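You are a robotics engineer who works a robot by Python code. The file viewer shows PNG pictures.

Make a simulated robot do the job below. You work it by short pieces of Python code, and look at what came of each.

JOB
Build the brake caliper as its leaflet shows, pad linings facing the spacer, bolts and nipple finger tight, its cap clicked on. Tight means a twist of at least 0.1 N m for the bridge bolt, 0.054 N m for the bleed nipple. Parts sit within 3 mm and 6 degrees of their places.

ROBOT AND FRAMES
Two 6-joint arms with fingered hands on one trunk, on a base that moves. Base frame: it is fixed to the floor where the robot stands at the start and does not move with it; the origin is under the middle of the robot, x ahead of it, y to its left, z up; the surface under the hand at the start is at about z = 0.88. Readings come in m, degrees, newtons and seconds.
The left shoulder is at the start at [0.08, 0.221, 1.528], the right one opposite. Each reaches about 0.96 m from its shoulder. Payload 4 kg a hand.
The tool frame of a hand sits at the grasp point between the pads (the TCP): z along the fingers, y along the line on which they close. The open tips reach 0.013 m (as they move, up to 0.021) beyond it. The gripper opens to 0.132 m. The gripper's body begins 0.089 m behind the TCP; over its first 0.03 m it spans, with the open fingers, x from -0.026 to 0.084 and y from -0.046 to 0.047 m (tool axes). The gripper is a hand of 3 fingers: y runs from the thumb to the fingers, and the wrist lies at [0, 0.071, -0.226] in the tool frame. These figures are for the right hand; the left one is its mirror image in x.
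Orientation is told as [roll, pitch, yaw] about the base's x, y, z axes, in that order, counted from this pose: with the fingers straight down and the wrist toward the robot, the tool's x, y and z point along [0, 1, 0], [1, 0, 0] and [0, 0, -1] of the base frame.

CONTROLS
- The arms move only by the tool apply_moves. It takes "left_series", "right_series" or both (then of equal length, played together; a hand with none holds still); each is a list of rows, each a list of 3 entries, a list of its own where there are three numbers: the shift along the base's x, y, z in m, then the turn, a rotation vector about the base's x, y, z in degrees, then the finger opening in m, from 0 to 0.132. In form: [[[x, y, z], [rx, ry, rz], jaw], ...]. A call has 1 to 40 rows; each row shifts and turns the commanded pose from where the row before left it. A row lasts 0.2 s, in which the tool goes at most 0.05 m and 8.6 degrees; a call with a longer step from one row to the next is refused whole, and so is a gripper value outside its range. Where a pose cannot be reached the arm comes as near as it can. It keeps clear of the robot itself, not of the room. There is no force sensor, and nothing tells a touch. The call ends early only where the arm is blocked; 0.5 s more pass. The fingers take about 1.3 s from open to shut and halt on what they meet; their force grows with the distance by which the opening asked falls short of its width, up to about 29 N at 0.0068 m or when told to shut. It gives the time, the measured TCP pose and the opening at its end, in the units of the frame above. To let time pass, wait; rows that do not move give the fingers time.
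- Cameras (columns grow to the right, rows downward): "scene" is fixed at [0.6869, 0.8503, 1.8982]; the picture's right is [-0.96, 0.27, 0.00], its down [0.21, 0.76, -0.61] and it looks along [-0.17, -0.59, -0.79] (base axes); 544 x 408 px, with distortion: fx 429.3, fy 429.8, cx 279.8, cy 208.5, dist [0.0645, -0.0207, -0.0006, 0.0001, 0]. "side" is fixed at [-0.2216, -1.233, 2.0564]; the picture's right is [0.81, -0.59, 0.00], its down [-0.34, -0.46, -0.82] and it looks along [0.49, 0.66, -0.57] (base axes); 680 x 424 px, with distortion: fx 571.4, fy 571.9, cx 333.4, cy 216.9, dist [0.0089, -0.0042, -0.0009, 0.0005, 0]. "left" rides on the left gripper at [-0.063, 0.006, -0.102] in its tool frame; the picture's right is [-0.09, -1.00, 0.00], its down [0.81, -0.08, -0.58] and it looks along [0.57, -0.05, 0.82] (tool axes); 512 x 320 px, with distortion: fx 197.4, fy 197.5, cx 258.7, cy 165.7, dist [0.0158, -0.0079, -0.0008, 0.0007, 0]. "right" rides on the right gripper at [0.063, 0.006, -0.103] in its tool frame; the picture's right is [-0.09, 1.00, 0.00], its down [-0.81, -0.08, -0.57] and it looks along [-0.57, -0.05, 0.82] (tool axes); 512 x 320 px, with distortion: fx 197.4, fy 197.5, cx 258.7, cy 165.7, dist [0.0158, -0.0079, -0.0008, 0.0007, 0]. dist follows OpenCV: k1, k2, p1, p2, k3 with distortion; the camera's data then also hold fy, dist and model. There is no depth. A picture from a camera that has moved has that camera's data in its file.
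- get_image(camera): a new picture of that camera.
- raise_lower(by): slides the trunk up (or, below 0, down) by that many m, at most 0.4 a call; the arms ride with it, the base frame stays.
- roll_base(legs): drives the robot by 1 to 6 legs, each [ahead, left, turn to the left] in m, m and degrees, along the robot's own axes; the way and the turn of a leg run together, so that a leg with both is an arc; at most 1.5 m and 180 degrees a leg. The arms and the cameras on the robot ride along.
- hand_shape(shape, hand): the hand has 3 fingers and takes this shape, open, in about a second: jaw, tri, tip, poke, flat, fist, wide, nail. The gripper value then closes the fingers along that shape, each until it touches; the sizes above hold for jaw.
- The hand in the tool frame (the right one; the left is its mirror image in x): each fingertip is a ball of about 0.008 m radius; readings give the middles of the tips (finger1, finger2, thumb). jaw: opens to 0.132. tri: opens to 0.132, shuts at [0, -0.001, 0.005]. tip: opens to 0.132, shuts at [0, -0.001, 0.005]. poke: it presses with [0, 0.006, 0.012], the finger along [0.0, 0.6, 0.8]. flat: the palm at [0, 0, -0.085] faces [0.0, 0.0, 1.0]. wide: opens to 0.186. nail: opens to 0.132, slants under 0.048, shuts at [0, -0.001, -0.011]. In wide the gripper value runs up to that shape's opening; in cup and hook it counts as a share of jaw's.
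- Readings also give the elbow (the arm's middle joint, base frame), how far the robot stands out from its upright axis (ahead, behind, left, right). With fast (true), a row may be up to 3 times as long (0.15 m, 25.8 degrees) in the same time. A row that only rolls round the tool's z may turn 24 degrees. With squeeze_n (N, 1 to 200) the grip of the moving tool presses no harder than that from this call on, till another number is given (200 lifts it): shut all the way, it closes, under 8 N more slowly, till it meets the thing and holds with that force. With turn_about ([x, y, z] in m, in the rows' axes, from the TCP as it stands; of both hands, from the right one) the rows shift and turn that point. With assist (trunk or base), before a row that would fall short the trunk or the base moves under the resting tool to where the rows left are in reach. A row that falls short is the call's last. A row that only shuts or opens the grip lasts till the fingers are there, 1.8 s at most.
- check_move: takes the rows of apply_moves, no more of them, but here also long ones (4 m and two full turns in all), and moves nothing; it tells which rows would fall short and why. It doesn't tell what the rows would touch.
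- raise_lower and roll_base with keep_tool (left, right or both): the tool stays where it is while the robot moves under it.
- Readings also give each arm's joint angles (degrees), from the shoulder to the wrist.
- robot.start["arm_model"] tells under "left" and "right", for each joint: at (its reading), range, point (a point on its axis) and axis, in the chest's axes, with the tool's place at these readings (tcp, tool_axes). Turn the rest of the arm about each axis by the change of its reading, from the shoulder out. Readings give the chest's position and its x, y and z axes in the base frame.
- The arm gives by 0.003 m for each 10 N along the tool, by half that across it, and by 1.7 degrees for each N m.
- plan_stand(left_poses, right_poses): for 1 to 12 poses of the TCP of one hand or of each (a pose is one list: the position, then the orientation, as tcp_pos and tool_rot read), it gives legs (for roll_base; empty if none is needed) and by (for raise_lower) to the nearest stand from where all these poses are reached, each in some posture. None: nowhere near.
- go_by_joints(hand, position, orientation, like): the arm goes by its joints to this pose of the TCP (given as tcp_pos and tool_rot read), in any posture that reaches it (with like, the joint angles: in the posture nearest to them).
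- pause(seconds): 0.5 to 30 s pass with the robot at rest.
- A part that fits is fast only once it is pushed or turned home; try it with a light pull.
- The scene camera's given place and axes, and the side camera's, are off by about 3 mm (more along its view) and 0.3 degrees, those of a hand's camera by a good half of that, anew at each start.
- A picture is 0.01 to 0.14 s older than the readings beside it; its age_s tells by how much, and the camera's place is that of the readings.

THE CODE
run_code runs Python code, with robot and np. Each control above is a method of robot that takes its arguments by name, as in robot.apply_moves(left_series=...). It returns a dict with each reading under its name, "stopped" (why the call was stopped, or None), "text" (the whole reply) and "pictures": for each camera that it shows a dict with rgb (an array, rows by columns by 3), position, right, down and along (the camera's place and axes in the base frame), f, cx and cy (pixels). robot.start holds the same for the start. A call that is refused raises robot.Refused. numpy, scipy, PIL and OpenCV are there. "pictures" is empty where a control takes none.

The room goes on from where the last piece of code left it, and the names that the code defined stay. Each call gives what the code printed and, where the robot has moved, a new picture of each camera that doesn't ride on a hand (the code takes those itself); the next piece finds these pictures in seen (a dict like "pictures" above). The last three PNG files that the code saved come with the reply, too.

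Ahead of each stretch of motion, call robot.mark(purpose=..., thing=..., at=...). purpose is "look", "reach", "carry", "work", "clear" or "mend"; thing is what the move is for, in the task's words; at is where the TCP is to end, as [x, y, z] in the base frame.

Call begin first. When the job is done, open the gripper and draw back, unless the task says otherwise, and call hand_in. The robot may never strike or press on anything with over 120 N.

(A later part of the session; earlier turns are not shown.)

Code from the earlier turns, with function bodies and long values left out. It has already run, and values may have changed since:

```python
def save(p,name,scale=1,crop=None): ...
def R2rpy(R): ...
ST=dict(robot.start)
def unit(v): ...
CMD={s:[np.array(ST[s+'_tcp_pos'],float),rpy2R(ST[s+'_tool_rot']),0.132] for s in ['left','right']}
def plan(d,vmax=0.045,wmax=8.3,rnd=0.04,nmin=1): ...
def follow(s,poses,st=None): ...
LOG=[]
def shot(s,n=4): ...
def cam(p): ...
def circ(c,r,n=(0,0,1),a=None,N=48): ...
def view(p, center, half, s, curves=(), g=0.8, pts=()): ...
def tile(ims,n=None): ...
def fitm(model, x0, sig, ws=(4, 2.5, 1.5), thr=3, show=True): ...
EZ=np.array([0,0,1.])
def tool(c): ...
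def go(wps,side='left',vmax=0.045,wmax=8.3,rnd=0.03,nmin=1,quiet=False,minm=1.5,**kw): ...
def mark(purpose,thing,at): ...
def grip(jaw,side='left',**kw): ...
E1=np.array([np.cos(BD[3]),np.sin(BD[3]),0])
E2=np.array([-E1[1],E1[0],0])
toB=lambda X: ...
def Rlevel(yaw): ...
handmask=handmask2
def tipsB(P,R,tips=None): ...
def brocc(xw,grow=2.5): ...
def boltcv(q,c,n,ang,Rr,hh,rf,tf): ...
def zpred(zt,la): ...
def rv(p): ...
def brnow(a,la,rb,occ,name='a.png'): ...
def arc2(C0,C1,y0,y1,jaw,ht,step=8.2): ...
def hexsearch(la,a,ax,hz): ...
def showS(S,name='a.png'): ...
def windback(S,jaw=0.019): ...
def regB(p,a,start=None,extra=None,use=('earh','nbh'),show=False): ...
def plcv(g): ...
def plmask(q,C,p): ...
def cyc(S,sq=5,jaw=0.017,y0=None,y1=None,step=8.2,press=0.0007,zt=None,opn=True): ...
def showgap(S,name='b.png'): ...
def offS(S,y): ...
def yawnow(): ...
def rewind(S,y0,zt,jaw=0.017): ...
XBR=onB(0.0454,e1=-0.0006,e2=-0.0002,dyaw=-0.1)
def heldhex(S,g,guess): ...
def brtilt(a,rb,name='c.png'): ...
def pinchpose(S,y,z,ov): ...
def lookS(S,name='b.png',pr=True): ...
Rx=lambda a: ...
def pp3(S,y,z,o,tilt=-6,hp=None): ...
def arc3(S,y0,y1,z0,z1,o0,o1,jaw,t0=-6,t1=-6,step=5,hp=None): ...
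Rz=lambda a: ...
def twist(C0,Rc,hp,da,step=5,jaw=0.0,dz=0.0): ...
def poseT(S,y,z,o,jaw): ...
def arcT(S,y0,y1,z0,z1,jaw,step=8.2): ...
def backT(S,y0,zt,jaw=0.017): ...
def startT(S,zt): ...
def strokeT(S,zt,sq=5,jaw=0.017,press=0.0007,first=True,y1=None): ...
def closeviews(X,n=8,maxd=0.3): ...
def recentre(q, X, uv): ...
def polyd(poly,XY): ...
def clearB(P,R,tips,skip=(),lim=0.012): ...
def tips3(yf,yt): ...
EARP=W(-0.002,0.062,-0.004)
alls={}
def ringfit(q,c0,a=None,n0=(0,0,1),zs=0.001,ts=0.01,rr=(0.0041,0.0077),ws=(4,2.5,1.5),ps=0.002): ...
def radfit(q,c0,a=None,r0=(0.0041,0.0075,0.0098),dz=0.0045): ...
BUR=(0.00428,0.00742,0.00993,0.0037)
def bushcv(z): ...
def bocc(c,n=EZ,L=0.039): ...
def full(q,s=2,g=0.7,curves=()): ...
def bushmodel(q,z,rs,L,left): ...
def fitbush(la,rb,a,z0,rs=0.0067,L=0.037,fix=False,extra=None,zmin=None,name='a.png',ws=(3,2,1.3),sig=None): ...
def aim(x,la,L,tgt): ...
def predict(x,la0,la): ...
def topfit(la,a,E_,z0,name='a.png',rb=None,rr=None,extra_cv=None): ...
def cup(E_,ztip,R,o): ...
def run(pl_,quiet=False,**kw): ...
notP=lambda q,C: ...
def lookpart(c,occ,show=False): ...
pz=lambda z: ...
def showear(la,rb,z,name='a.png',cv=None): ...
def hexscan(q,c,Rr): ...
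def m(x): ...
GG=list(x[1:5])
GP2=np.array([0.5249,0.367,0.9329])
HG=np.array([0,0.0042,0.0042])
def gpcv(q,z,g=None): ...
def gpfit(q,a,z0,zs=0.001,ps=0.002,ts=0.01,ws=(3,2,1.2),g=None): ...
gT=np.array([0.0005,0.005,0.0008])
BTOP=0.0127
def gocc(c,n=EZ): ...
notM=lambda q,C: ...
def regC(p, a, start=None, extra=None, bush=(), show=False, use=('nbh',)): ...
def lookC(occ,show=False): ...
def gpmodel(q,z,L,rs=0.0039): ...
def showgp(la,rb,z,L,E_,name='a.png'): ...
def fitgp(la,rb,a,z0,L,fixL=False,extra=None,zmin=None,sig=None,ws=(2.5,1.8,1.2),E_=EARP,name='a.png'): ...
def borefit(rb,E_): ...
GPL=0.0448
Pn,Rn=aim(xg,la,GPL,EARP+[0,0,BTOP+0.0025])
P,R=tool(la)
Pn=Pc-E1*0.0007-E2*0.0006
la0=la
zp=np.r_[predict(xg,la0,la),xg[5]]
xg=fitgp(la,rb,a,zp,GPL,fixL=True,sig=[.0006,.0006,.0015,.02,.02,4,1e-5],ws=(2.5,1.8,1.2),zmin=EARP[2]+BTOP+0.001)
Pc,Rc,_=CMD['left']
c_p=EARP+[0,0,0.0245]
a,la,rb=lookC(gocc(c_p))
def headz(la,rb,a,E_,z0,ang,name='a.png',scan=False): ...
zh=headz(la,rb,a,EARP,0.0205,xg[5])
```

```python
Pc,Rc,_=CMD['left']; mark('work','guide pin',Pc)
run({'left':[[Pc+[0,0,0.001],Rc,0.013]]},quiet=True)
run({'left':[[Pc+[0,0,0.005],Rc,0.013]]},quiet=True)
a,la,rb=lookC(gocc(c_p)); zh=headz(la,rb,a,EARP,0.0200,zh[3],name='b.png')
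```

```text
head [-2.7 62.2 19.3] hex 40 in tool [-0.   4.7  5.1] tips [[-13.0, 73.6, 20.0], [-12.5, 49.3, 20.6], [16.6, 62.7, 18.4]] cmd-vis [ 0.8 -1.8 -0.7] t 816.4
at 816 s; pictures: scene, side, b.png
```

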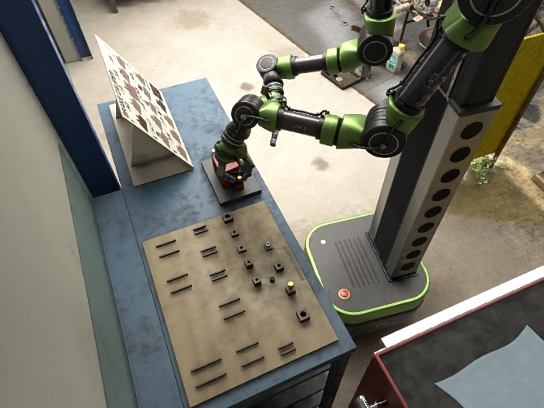

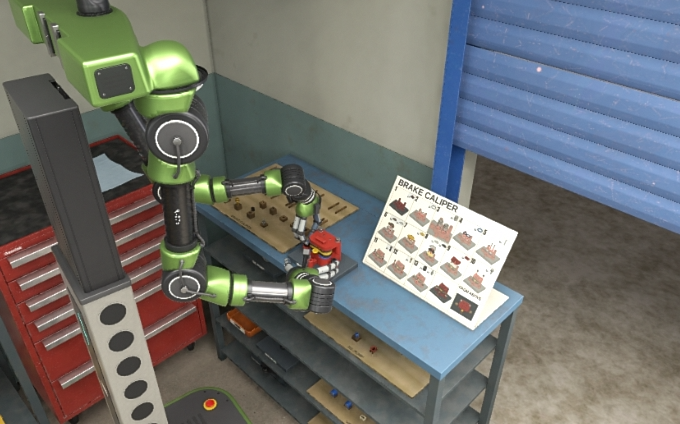

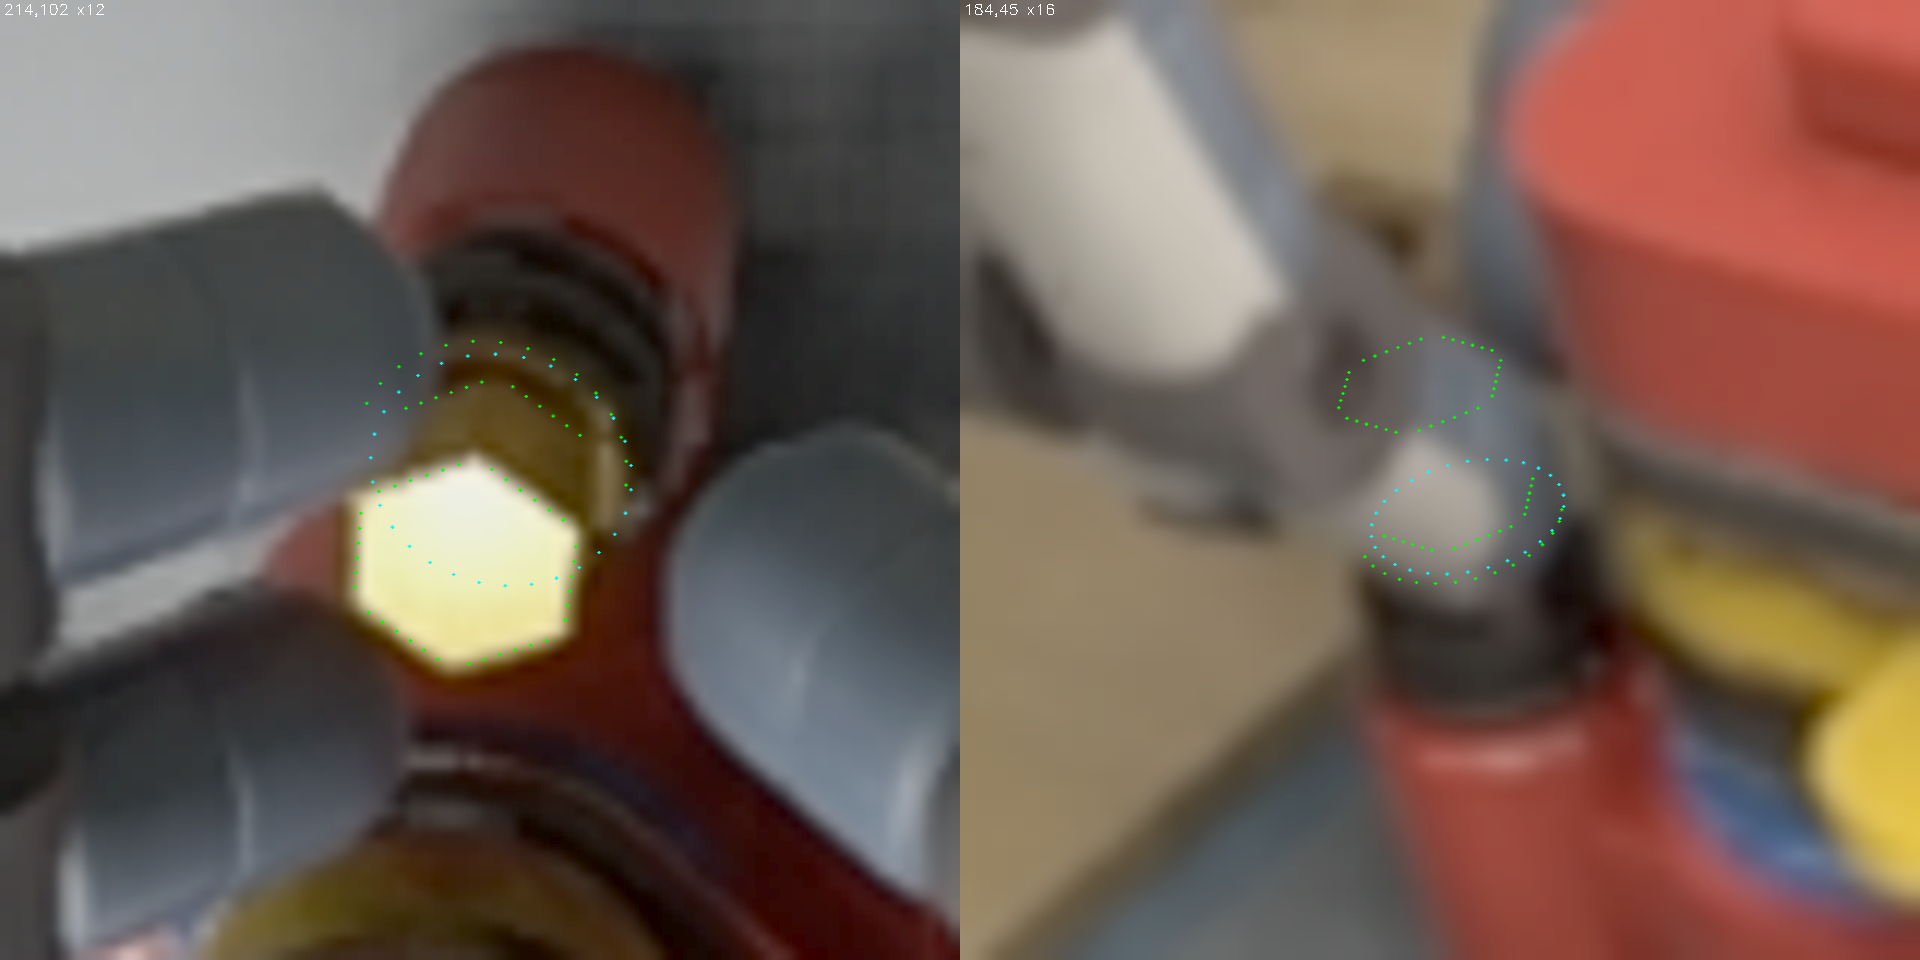

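```python
Pc,Rc,_=CMD['left']
run({'left':[[Pc,Rc,0.0]]+[[Pc-[0,0,d_],Rc,0.0] for d_ in (0.003,0.006,0.008)]},quiet=True,squeeze_n=10)
a,la,rb=lookC(gocc(c_p)); zh=headz(la,rb,a,EARP,0.0193,zh[3],name='b.png'); print(ST['left_fingertips'])
```

```text
head [-2.4 62.  21.1] hex 38 in tool [-0.6  4.8 -0.3] tips [[-7.5, 73.0, 16.0], [-4.6, 48.4, 16.7], [7.7, 62.2, 16.5]] cmd-vis [ 0.7 -0.9 -5.2] t 818.2
[[-0.012, 0.0089, 0.0049], [0.0127, 0.0072, 0.0049], [-0.0004, -0.0057, 0.0032]]
at 818 s; pictures: scene, side, b.png
```

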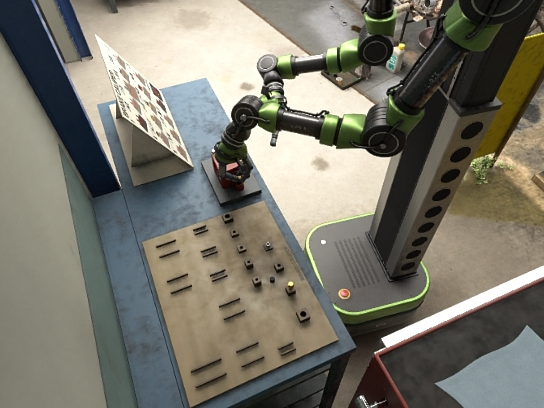

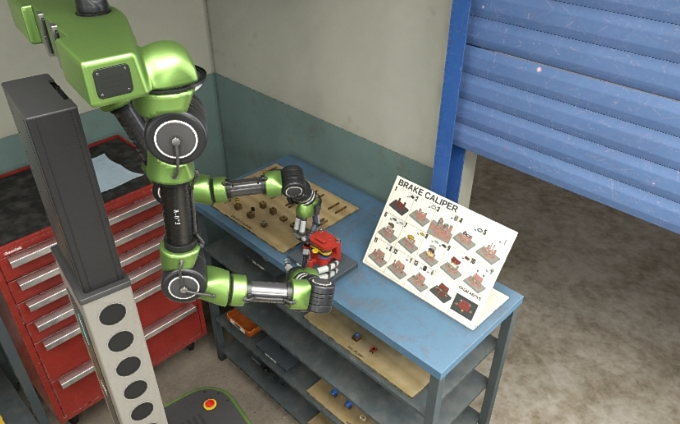

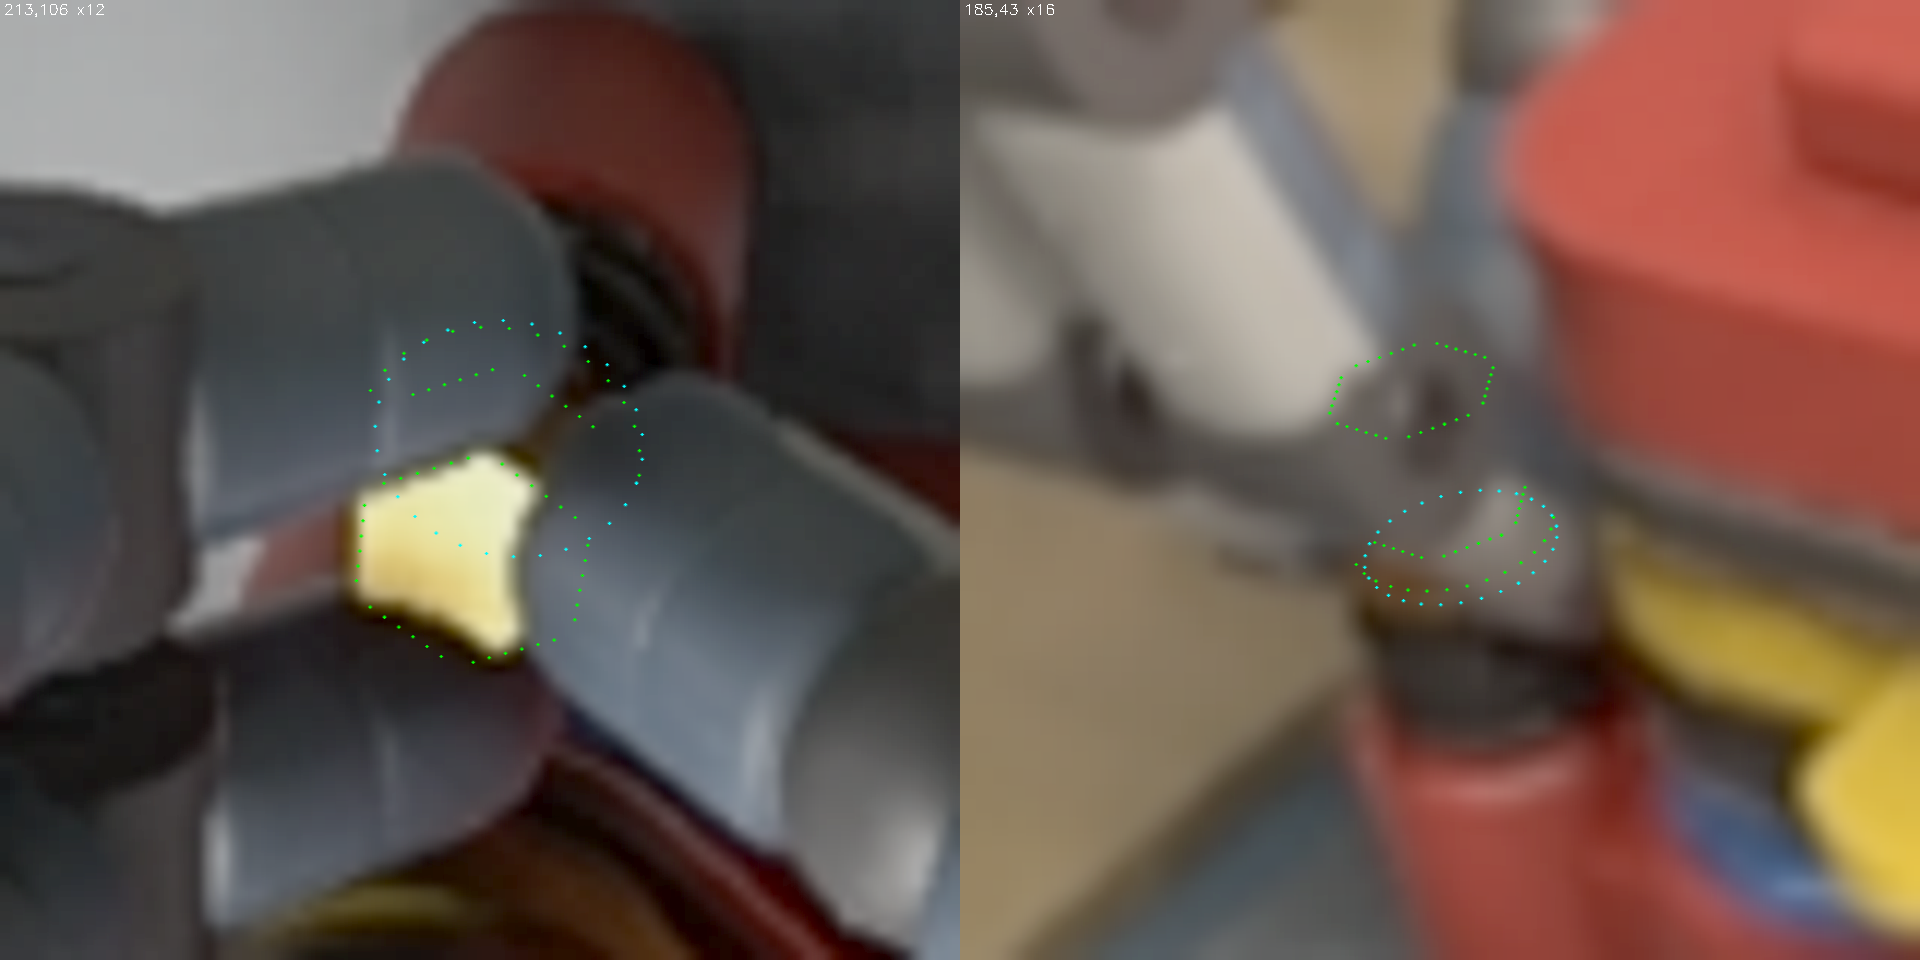

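```python
Pc,Rc,_=CMD['left']; Pa=Pc+[0,0,0.0042]
RG=Rlevel(-136)@Rx(-6); Pg=GP2-[0,0,0.0025]-RG@HG+np.array([-0.0003,-0.0003,-0.0017])
mark('clear','guide pin',Pa+[0,0,0.03]+E2*0.02)
run({'left':[[Pa,Rc,0.0],[Pa,Rc,0.02]]},quiet=True)
mark('reach','guide pin',Pg)
wps=[(Pa+[0,0,0.018]+E2*0.001,Rc,0.02,0.012),(Pa+[0,0,0.032]+E2*0.05,Rc,0.02,0.035),(np.array([0.545,0.22,0.982]),Rlevel(-147)@Rx(-6),0.02),(Pg+[0.002,-0.025,0.042],RG,0.02),(Pg+[0,0,0.016],RG,0.02,0.02)]
pp=plan({'left':wps},rnd=0.025); w=follow('left',pp['left'])[0]; print(w,len(pp['left']),[clearB(r_[0],r_[1],tips3(0.018,0.019),lim=0.006) for r_ in pp['left']]); assert w>3
run(pp)
a,b=shot('left',8),shot('right',8); q=cam(a); P,R=tool(q)
save(tile([view(q,GP2-[0,0,0.006],(40,40),12,gpcv(q,np.r_[GP2,0,0,14]),g=0.8),view(rv(b),EARP+[0,0,0.01],(30,30),16,gpcv(rv(b),np.r_[EARP+[0,0,0.0235],0,0,40]),g=0.7)]),'a.png')
```

```text
20.146392469132167 14 [{'bridge': 4.5, 'stack': 1.7, 'post+': 4.6}, {'bridge': 4.0, 'stack': 2.8, 'post+': 5.8}, {}, {}, {}, {}, {}, {}, {}, {}, {}, {}, {}, {}]
left pos [0.5281 0.3712 0.9502] rot [0.2, -6.0, -136.0] err mm [0.2 1.3 1.8] deg [-0.1 -0.1  0. ] open 0.0204 q [18.7, -1.5, 0.0, 97.8, -15.1, -65.5, -152.0] t 823.1
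at 823 s; pictures: scene, side, a.png
```

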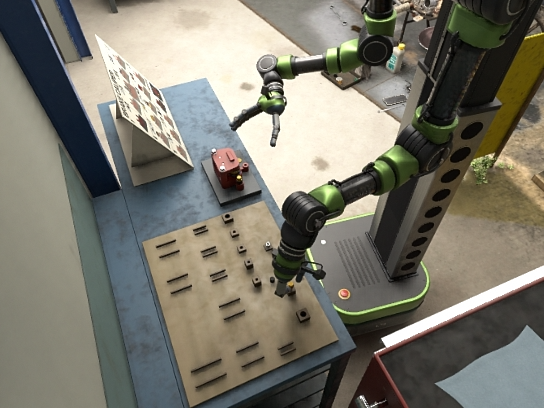

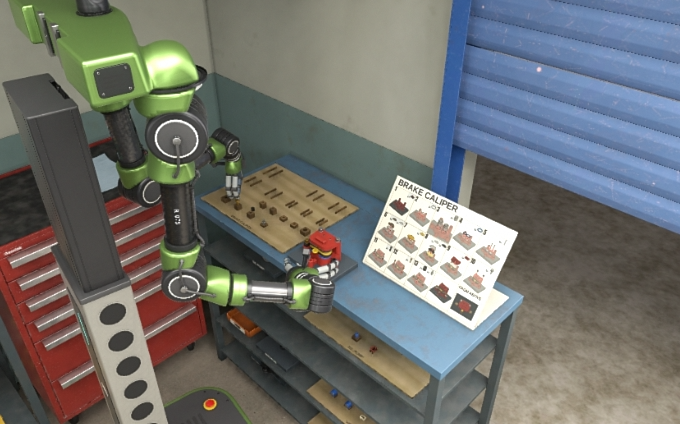

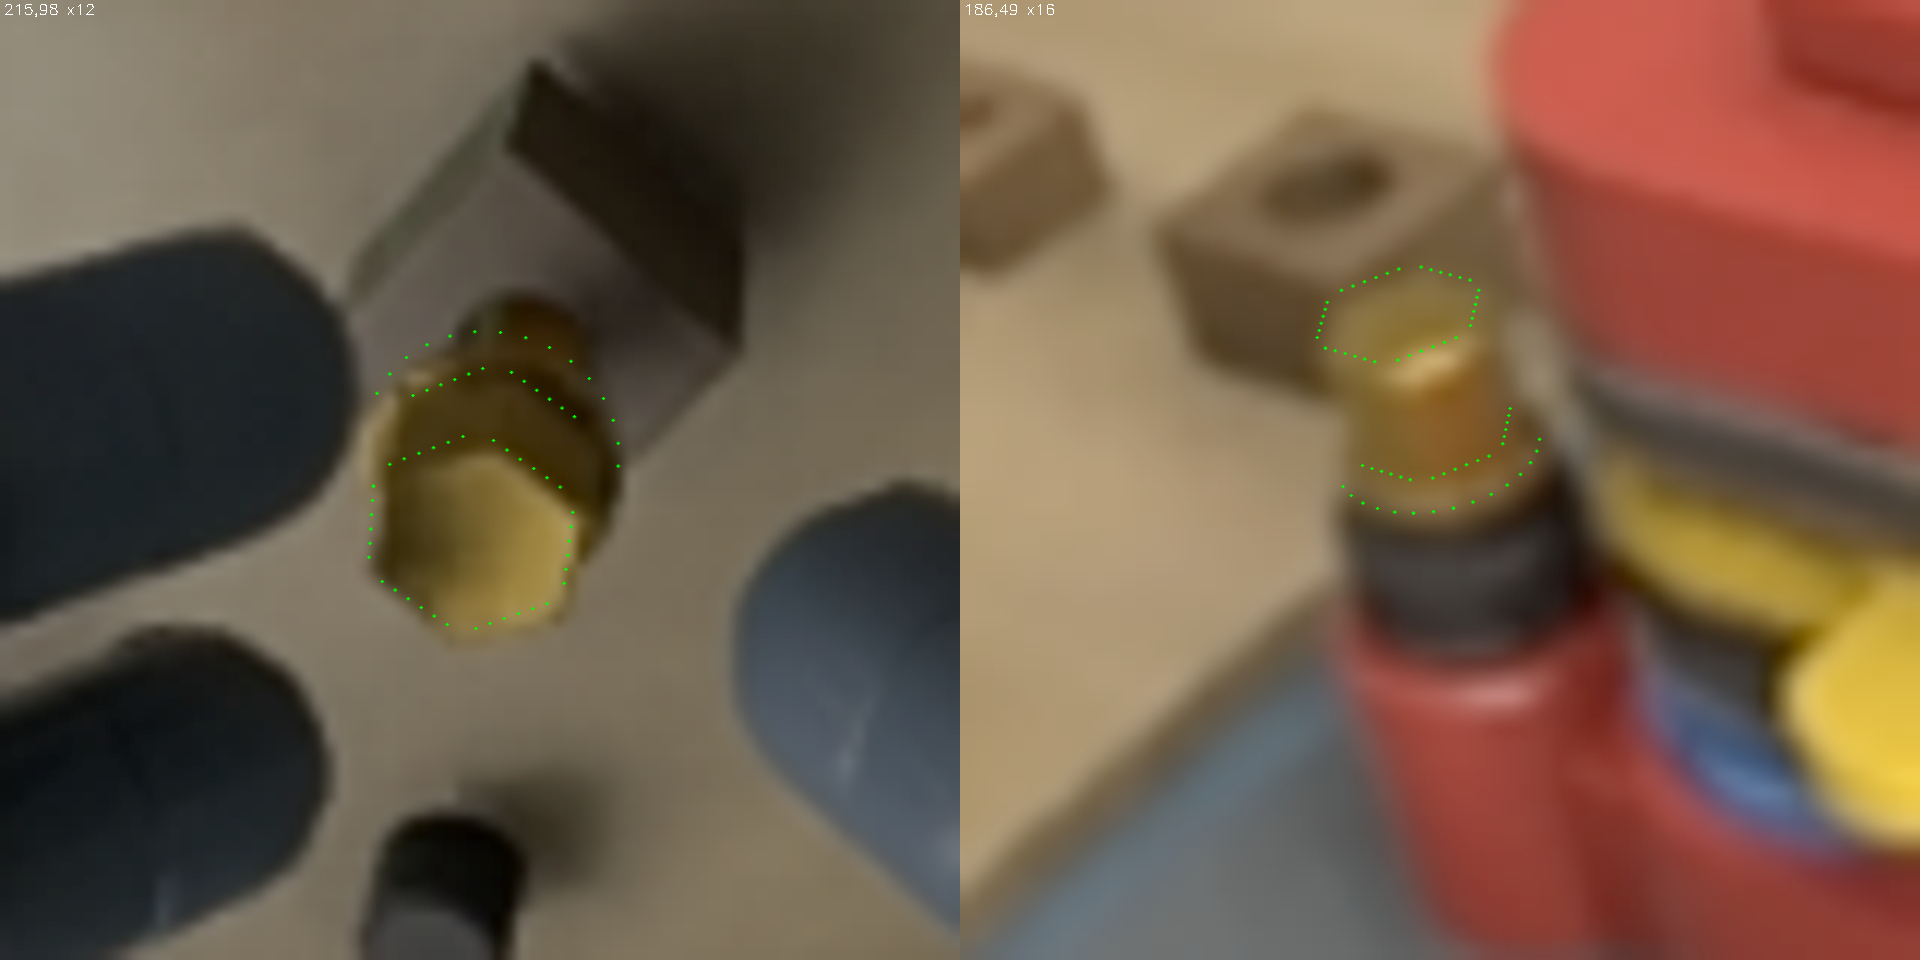

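```python
zg=gpfit(q,a,np.r_[GP2,0,0,13])
Pc,Rc,_=CMD['left']; d=(zg[:3]-[0,0,0.0027])-(P+R@HG); print(d*1e3)
go([(Pc+d*[1,1,0.5],Rc,0.02,0.008),(Pc+d,Rc,0.02,0.006)],rnd=0.004)
a=shot('left',8); q=cam(a); P,R=tool(q); zg=gpfit(q,a,zg,zs=0.001)
save(tile([view(q,zg[:3]-[0,0,0.006],(40,40),12,gpcv(q,zg),g=0.8)]),'a.png')
```

```text
n 50 median px 0.14 sd [0.0007 0.0009 0.0021 0.0182 0.0183 4.2124]
head [0.5261 0.3661 0.9316] hex 7.7 in tool [ 2.9  3.5 17.9]
[  1.4896  -2.6202 -16.4114]
left pos [0.5286 0.3681 0.9319] rot [0.1, -6.0, -136.0] err mm [-0.8  0.8 -0.1] deg [-0.1 -0.1  0. ] open 0.0204 q [18.0, -1.4, 0.0, 94.7, -15.9, -62.9, -150.5] t 824.5
n 59 median px 0.10 sd [0.0004 0.0005 0.0012 0.0199 0.0235 3.1753]
head [0.526  0.3662 0.932 ] hex 9.5 in tool [-0.5  3.5  1.2]
at 824 s; pictures: scene, side, a.png
```

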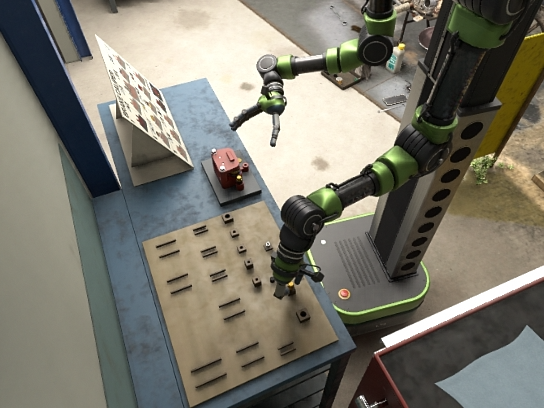

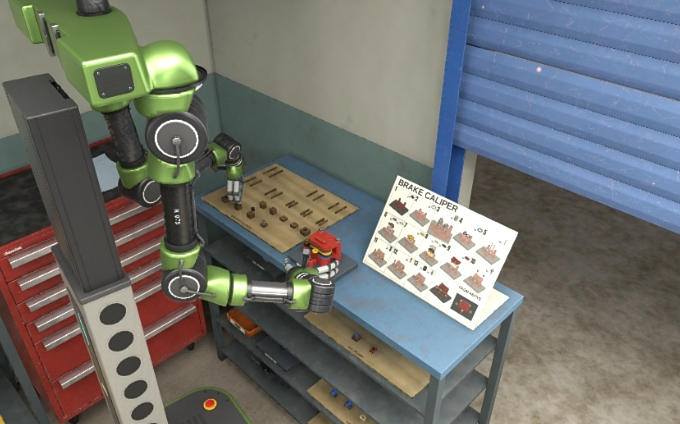

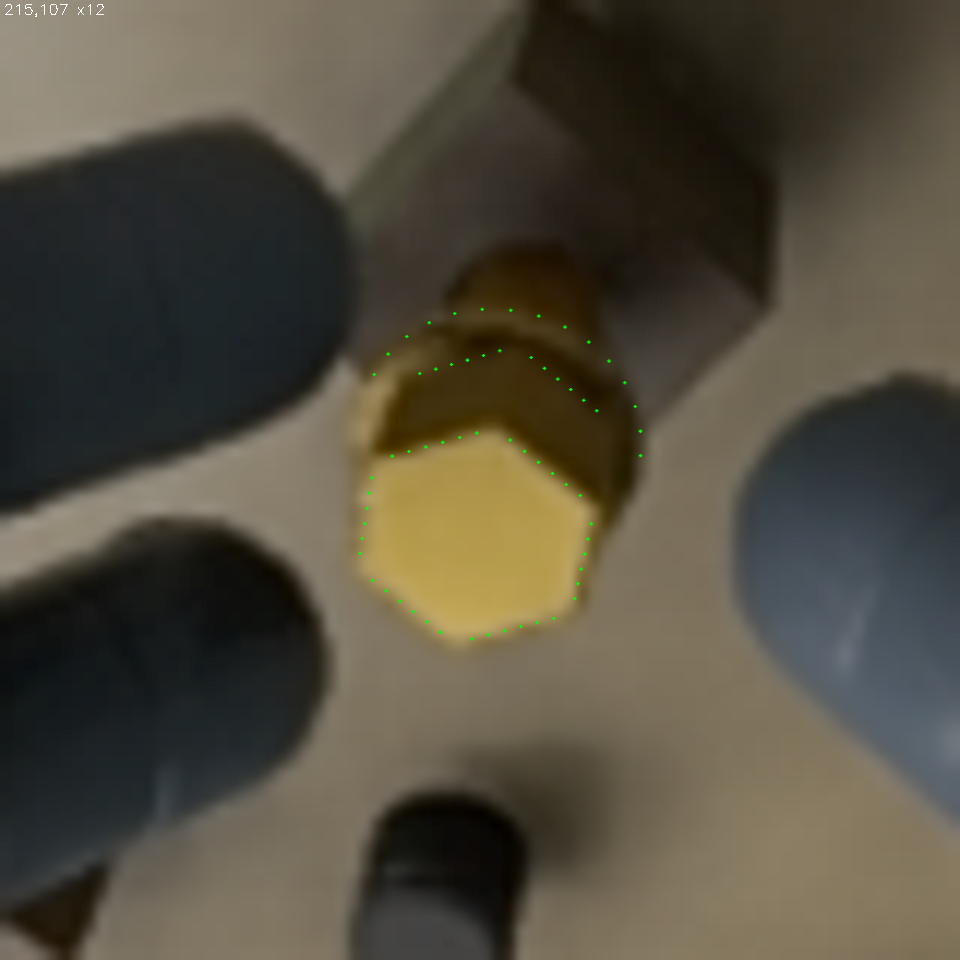

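```python
import inspect
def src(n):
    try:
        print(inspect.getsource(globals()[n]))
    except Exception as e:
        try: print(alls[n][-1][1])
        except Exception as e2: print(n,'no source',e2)
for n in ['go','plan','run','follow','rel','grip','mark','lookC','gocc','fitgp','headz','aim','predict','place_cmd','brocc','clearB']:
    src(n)
```

```text
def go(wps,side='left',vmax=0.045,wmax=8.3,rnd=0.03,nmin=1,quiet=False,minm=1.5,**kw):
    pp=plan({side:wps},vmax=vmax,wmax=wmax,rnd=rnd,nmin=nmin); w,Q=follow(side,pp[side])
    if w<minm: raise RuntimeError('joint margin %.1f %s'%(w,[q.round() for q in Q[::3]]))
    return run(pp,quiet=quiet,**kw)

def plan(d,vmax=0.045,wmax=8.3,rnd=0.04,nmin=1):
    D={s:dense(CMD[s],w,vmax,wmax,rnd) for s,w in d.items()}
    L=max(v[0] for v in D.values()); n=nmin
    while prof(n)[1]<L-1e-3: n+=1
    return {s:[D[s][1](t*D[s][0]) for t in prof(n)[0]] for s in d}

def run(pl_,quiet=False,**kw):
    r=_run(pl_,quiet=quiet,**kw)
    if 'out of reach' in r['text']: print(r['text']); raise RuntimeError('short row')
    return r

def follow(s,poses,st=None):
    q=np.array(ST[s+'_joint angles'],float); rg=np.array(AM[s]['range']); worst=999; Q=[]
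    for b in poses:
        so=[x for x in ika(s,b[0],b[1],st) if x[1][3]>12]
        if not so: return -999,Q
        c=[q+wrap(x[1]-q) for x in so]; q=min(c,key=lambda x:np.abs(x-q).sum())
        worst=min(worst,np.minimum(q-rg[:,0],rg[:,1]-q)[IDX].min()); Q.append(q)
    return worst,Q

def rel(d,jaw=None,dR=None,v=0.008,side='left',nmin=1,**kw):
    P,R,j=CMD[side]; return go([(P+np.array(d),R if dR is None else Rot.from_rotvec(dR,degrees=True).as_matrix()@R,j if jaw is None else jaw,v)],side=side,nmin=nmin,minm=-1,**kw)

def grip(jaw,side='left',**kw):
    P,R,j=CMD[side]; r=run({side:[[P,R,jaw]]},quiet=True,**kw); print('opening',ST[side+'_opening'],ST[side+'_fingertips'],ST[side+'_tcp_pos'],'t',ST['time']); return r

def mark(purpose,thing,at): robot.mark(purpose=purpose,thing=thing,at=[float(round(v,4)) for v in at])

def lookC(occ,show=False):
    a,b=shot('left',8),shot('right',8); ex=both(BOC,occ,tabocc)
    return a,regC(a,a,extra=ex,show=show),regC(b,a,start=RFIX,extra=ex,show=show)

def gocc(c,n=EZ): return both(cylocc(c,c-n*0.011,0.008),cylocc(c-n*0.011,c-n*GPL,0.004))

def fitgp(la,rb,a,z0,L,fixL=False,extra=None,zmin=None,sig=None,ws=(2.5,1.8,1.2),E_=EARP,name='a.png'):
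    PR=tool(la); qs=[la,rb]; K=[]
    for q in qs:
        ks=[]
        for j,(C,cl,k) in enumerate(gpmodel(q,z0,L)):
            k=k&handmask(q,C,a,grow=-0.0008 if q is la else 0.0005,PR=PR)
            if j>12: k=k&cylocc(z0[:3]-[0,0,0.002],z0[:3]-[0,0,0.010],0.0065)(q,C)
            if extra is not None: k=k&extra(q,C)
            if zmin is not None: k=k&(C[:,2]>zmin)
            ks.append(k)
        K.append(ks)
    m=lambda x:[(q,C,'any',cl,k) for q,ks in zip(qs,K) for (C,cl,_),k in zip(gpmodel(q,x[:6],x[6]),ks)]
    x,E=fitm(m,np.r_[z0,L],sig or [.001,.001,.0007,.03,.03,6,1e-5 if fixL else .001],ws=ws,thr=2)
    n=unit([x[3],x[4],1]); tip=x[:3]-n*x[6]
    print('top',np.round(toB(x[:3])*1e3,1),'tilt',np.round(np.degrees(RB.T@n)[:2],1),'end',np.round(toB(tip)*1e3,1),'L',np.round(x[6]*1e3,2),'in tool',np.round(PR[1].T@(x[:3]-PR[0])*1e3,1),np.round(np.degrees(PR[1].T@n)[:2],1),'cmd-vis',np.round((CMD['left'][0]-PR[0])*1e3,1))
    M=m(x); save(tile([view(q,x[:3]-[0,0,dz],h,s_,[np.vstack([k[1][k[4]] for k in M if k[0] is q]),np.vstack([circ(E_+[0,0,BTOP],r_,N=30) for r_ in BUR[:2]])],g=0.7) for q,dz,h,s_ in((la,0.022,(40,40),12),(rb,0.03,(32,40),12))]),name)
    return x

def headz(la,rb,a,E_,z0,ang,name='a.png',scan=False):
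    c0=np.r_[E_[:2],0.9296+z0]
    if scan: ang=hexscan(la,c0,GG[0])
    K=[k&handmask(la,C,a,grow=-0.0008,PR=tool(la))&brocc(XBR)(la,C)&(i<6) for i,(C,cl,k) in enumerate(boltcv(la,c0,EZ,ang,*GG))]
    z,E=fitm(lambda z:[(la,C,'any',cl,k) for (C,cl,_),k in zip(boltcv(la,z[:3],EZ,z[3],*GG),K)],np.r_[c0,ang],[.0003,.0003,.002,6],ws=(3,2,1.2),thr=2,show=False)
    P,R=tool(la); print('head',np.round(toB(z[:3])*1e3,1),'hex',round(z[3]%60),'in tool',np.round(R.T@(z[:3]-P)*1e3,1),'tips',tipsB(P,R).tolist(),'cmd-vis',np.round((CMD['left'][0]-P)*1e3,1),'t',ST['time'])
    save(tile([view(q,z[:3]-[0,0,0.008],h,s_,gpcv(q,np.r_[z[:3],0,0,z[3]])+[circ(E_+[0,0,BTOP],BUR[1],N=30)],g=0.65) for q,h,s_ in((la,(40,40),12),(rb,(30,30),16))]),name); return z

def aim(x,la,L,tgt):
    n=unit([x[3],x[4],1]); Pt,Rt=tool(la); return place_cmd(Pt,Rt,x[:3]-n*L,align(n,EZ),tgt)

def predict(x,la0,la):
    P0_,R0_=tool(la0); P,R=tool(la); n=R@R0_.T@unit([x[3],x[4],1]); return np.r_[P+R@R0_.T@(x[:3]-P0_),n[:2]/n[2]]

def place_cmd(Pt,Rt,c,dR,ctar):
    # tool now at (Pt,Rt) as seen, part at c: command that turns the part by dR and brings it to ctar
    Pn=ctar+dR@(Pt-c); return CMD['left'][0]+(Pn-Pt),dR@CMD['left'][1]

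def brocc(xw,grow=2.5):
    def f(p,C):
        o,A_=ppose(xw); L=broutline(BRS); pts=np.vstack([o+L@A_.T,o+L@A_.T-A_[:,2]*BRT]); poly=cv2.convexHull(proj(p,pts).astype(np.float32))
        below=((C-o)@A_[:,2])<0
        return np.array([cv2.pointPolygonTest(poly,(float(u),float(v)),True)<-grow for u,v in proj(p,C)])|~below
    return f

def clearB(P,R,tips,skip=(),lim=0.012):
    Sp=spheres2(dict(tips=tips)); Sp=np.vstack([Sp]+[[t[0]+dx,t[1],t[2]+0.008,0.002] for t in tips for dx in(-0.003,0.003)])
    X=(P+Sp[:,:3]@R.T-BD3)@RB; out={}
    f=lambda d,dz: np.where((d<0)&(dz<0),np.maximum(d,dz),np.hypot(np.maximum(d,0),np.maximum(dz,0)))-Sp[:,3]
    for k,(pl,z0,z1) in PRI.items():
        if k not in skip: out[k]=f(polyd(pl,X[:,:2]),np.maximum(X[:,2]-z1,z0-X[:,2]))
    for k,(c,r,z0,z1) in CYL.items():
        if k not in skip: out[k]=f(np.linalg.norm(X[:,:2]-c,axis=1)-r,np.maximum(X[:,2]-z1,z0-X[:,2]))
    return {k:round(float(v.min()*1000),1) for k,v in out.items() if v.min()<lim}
at 824 s; pictures: none, as the robot has not moved
```

```python
print(CMD['left'],zg)
r=grip(0.0,squeeze_n=8)
a=shot('left',8); 
c0=np.array([0.526,0.3662,0.932])
save(tile([view(a,c0-[0,0,0.008],(40,40),12,[],g=0.7)]),'a.png')
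```

```text
[array([0.5294, 0.3673, 0.932 ]), array([[ 0.6947, -0.7154, -0.0752],
       [-0.7193, -0.6909, -0.0726],
       [ 0.    ,  0.1045, -0.9945]]), 0.02] [ 0.526   0.3662  0.932  -0.0039 -0.0101  9.5053]
opening 0.0017 [[-0.0119, 0.0093, 0.0048], [0.0115, 0.0099, 0.0057], [0.0002, -0.0097, 0.0042]] [0.5299, 0.3685, 0.9327] t 825.7
at 826 s; pictures: scene, side, a.png
```

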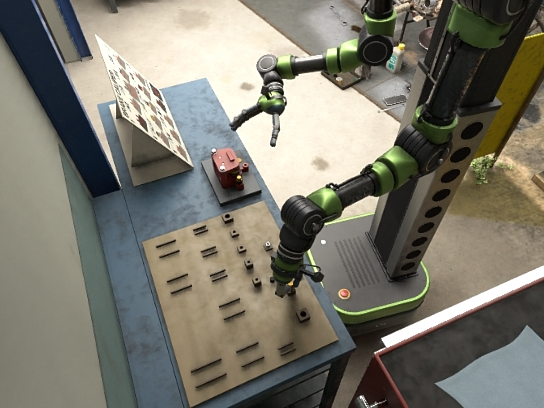

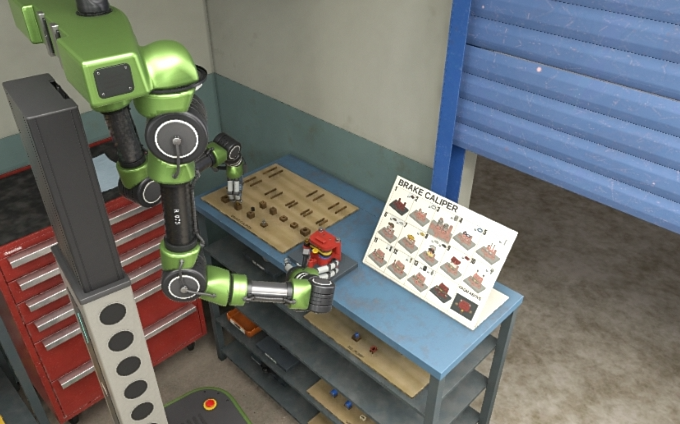

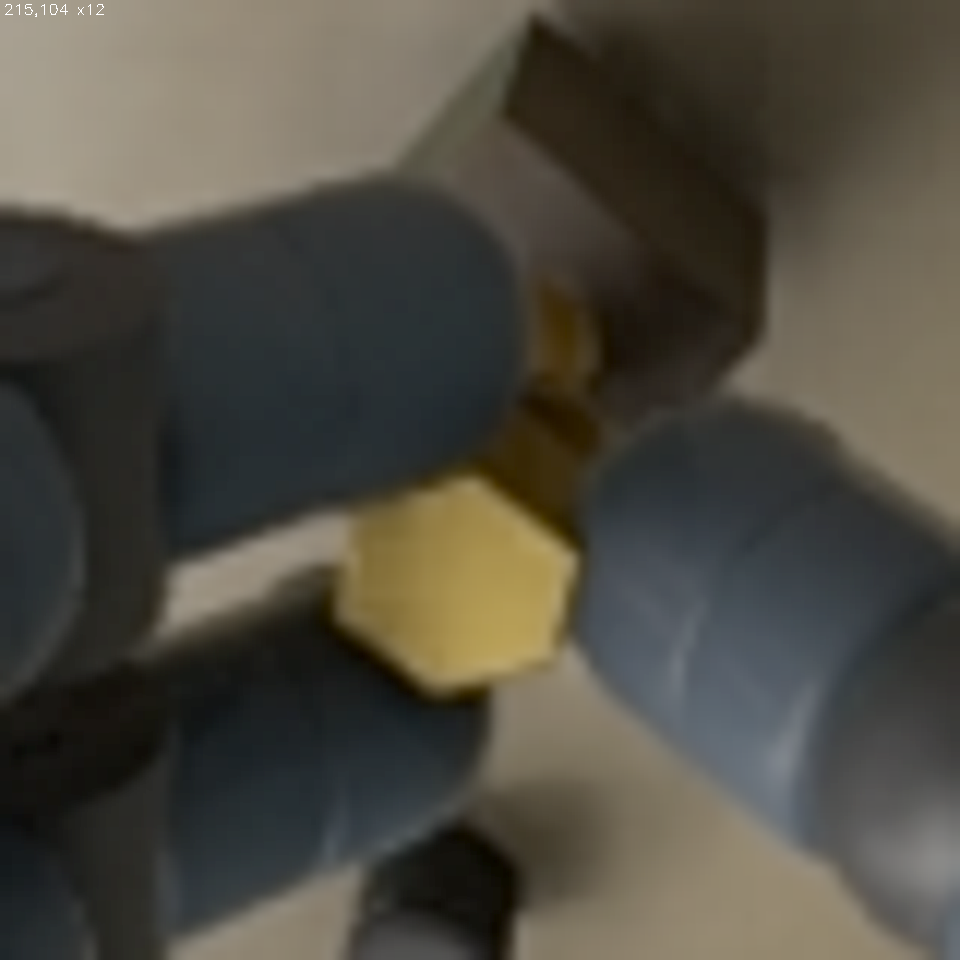

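```python
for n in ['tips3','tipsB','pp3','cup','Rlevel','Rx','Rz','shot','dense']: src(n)
print(a.keys() if hasattr(a,'keys') else None)
print(tips3(a) if True else None)
print(xg, gT)
```

```text
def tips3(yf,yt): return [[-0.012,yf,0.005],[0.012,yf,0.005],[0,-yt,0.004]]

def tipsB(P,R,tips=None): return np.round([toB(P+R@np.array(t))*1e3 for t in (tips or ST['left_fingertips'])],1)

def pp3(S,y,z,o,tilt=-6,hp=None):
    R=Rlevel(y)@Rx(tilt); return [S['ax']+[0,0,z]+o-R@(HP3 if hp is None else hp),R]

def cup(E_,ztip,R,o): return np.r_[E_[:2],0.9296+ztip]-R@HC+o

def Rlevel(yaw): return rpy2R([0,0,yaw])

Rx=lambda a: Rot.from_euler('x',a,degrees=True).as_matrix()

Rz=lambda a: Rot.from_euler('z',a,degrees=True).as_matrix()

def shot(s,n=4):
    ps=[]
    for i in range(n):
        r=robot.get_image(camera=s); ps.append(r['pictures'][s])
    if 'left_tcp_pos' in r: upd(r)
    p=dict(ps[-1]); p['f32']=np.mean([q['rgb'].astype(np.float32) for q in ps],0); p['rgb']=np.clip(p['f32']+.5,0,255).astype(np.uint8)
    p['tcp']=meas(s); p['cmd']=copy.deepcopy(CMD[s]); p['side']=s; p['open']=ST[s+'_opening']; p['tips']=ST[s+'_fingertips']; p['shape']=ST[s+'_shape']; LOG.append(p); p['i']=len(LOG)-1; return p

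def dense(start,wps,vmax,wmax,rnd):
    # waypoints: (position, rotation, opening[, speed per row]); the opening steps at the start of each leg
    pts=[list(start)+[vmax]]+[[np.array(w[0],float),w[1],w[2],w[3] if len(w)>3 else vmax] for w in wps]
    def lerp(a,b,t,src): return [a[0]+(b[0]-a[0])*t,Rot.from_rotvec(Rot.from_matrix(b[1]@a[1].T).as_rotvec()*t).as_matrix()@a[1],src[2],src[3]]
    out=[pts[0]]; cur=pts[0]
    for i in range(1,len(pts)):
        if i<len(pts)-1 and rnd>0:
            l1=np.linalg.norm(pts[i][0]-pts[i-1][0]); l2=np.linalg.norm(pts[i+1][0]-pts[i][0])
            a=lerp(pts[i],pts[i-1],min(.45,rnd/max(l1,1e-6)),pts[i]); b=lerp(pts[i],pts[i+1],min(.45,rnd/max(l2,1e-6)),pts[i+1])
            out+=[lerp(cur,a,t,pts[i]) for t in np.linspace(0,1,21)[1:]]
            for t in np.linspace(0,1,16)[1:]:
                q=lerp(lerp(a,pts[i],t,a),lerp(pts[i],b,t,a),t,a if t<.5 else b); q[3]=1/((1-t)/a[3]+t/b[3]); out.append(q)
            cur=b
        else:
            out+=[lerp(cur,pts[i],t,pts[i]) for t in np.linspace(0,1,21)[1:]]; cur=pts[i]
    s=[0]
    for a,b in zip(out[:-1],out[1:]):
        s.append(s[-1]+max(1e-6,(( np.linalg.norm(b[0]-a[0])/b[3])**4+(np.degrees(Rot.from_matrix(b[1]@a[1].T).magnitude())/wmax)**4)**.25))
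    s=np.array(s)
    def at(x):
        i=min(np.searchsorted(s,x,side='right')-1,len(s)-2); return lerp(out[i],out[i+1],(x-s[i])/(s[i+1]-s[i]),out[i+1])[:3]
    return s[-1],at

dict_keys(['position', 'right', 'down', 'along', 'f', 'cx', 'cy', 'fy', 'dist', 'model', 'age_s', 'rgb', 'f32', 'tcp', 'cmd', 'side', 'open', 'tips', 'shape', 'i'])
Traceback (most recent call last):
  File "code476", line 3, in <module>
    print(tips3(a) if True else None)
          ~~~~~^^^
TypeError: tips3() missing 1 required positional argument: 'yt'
at 826 s; pictures: none, as the robot has not moved
```

```python
a=shot('left',8); print(a['tips'],a['open'],ST['time'])
K=[k&handmask(a,C,a,grow=-0.0008,PR=tool(a))&(i<6) for i,(C,cl,k) in enumerate(boltcv(a,zg[:3],EZ,zg[5],*GG))]
z,E=fitm(lambda z:[(a,C,'any',cl,k) for (C,cl,_),k in zip(boltcv(a,z[:3],EZ,z[3],*GG),K)],np.r_[zg[:3],zg[5]],[.002,.002,.0003,15],ws=(4,3,2,1.2),thr=2,show=False)
P,R=tool(a); print(z, 'in tool',np.round(R.T@(z[:3]-P)*1e3,1), 'cmd-vis',np.round((CMD['left'][0]-P)*1e3,1))
save(tile([view(a,z[:3]-[0,0,0.008],(40,40),12,gpcv(a,np.r_[z[:3],0,0,z[3]]),g=0.7)]),'a.png')
print(xg,gT,GG)
# earlier pin-1 holding shots
for q in LOG[-40:]:
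    if q['side']=='left': print(q['i'],np.round(q['cmd'][0],4),q['tips'],np.round(R2rpy(q['cmd'][1]),1) if 'R2rpy' in globals() else '')
```

```text
[[-0.0119, 0.0093, 0.0048], [0.0115, 0.0099, 0.0057], [0.0002, -0.0097, 0.0042]] 0.0017 825.7
[0.5267 0.365  0.932  8.5844] in tool [0.4 4.5 1.4] cmd-vis [-0.3 -1.2 -0.9]
[  0.576   -0.0026   0.9794  -0.0105   0.0015 -18.7564   0.0448] [0.0005 0.005  0.0008] [np.float64(0.00658499115289379), np.float64(0.009167695135134097), np.float64(0.007761516123535259), np.float64(0.0016537170559391412)]
578 [ 0.5813 -0.0012  0.9421] [[-0.0122, 0.0099, 0.0046], [0.0118, 0.0102, 0.0049], [-0.0003, -0.0106, 0.0026]] [  -0.6   -4.2 -166. ]
580 [0.5153 0.4412 0.9283] [[-0.0121, 0.0221, 0.0056], [0.0117, 0.0224, 0.0048], [0.0001, -0.0227, 0.0043]] [   0.    -3.5 -172. ]
581 [0.5141 0.443  0.9503] [[-0.0121, 0.0221, 0.0056], [0.0117, 0.0224, 0.0048], [0.0001, -0.0227, 0.0043]] [   0.    -3.5 -125. ]
582 [0.5165 0.4407 0.9227] [[-0.0121, 0.0221, 0.0056], [0.0117, 0.0224, 0.0048], [0.0001, -0.0227, 0.0043]] [   0.    -3.5 -125. ]
583 [ 0.6007 -0.1303  0.9642] [[-0.012, 0.012, 0.0052], [0.012, 0.0131, 0.0059], [0.0003, -0.0119, 0.0025]] [   0.    -3.8 -177. ]
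585 [ 0.5984 -0.1268  0.9616] [[-0.012, 0.012, 0.0052], [0.012, 0.0131, 0.0059], [0.0003, -0.0119, 0.0025]] [  -0.4   -3.1 -177. ]
587 [ 0.5991 -0.1263  0.9496] [[-0.012, 0.012, 0.0052], [0.012, 0.0131, 0.0059], [0.0003, -0.0119, 0.0025]] [  -0.4   -3.1 -177. ]
589 [ 0.6002 -0.1279  0.9514] [[-0.0121, 0.0059, 0.0042], [0.0115, 0.0056, 0.003], [-0.0001, -0.0051, 0.0021]] [  -0.4   -3.1 -177. ]
591 [ 0.6008 -0.1284  0.9379] [[-0.0118, 0.0097, 0.0045], [0.0118, 0.0103, 0.0044], [0.0003, -0.0114, 0.0045]] [  -0.4   -3.1 -177. ]
593 [ 0.6018 -0.1282  0.9342] [[-0.0121, 0.0098, 0.0052], [0.0118, 0.0103, 0.0044], [0.0003, -0.0114, 0.0045]] [  -0.4   -3.1 -177. ]
595 [0.5405 0.2961 0.9484] [[-0.0117, 0.018, 0.0051], [0.0117, 0.0181, 0.0047], [-0.0002, -0.019, 0.0041]] [  -0.    -6.  -141.3]
597 [0.5393 0.2946 0.9314] [[-0.0117, 0.018, 0.0051], [0.0117, 0.0181, 0.0047], [-0.0002, -0.019, 0.0041]] [  -0.    -6.  -141.3]
598 [0.5393 0.2946 0.9314] [[-0.0123, 0.0089, 0.0047], [0.0119, 0.0097, 0.005], [0.0002, -0.0084, 0.0042]] [  -0.    -6.  -141.3]
599 [0.5393 0.2946 0.9454] [[-0.0118, 0.0078, 0.0053], [0.0117, 0.0094, 0.0044], [-0.0004, -0.0083, 0.0042]] [  -0.    -6.  -141.3]
600 [0.582  0.0038 0.988 ] [[-0.0118, 0.0078, 0.0053], [0.0117, 0.0094, 0.0044], [-0.0004, -0.0083, 0.0042]] [   0.   -6. -169.]
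602 [ 0.5821 -0.0029  0.9852] [[-0.0118, 0.0078, 0.0053], [0.0117, 0.0094, 0.0044], [-0.0004, -0.0083, 0.0042]] [   1.8   -6.1 -169.2]
604 [ 0.5815 -0.0036  0.9772] [[-0.0118, 0.0078, 0.0053], [0.0117, 0.0094, 0.0044], [-0.0004, -0.0083, 0.0042]] [   1.8   -6.1 -169.2]
606 [ 0.582  -0.0032  0.9477] [[-0.0118, 0.0078, 0.0053], [0.0117, 0.0094, 0.0044], [-0.0004, -0.0083, 0.0042]] [   1.8   -6.1 -169.2]
608 [ 0.582  -0.0032  0.9527] [[-0.0119, 0.0145, 0.005], [0.0124, 0.0152, 0.0053], [0.0004, -0.0146, 0.004]] [   1.8   -6.1 -169.2]
610 [ 0.582  -0.0032  0.9447] [[-0.012, 0.0089, 0.0049], [0.0127, 0.0072, 0.0049], [-0.0004, -0.0057, 0.0032]] [   1.8   -6.1 -169.2]
612 [0.5279 0.3699 0.9484] [[-0.012, 0.0184, 0.005], [0.012, 0.018, 0.0042], [-0.0002, -0.0194, 0.0037]] [   0.   -6. -136.]
614 [0.5294 0.3673 0.932 ] [[-0.012, 0.0184, 0.005], [0.012, 0.018, 0.0042], [-0.0002, -0.0194, 0.0037]] [   0.   -6. -136.]
615 [0.5294 0.3673 0.932 ] [[-0.0119, 0.0093, 0.0048], [0.0115, 0.0099, 0.0057], [0.0002, -0.0097, 0.0042]] [   0.   -6. -136.]
616 [0.5294 0.3673 0.932 ] [[-0.0119, 0.0093, 0.0048], [0.0115, 0.0099, 0.0057], [0.0002, -0.0097, 0.0042]] [   0.   -6. -136.]
at 826 s; pictures: a.png
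```

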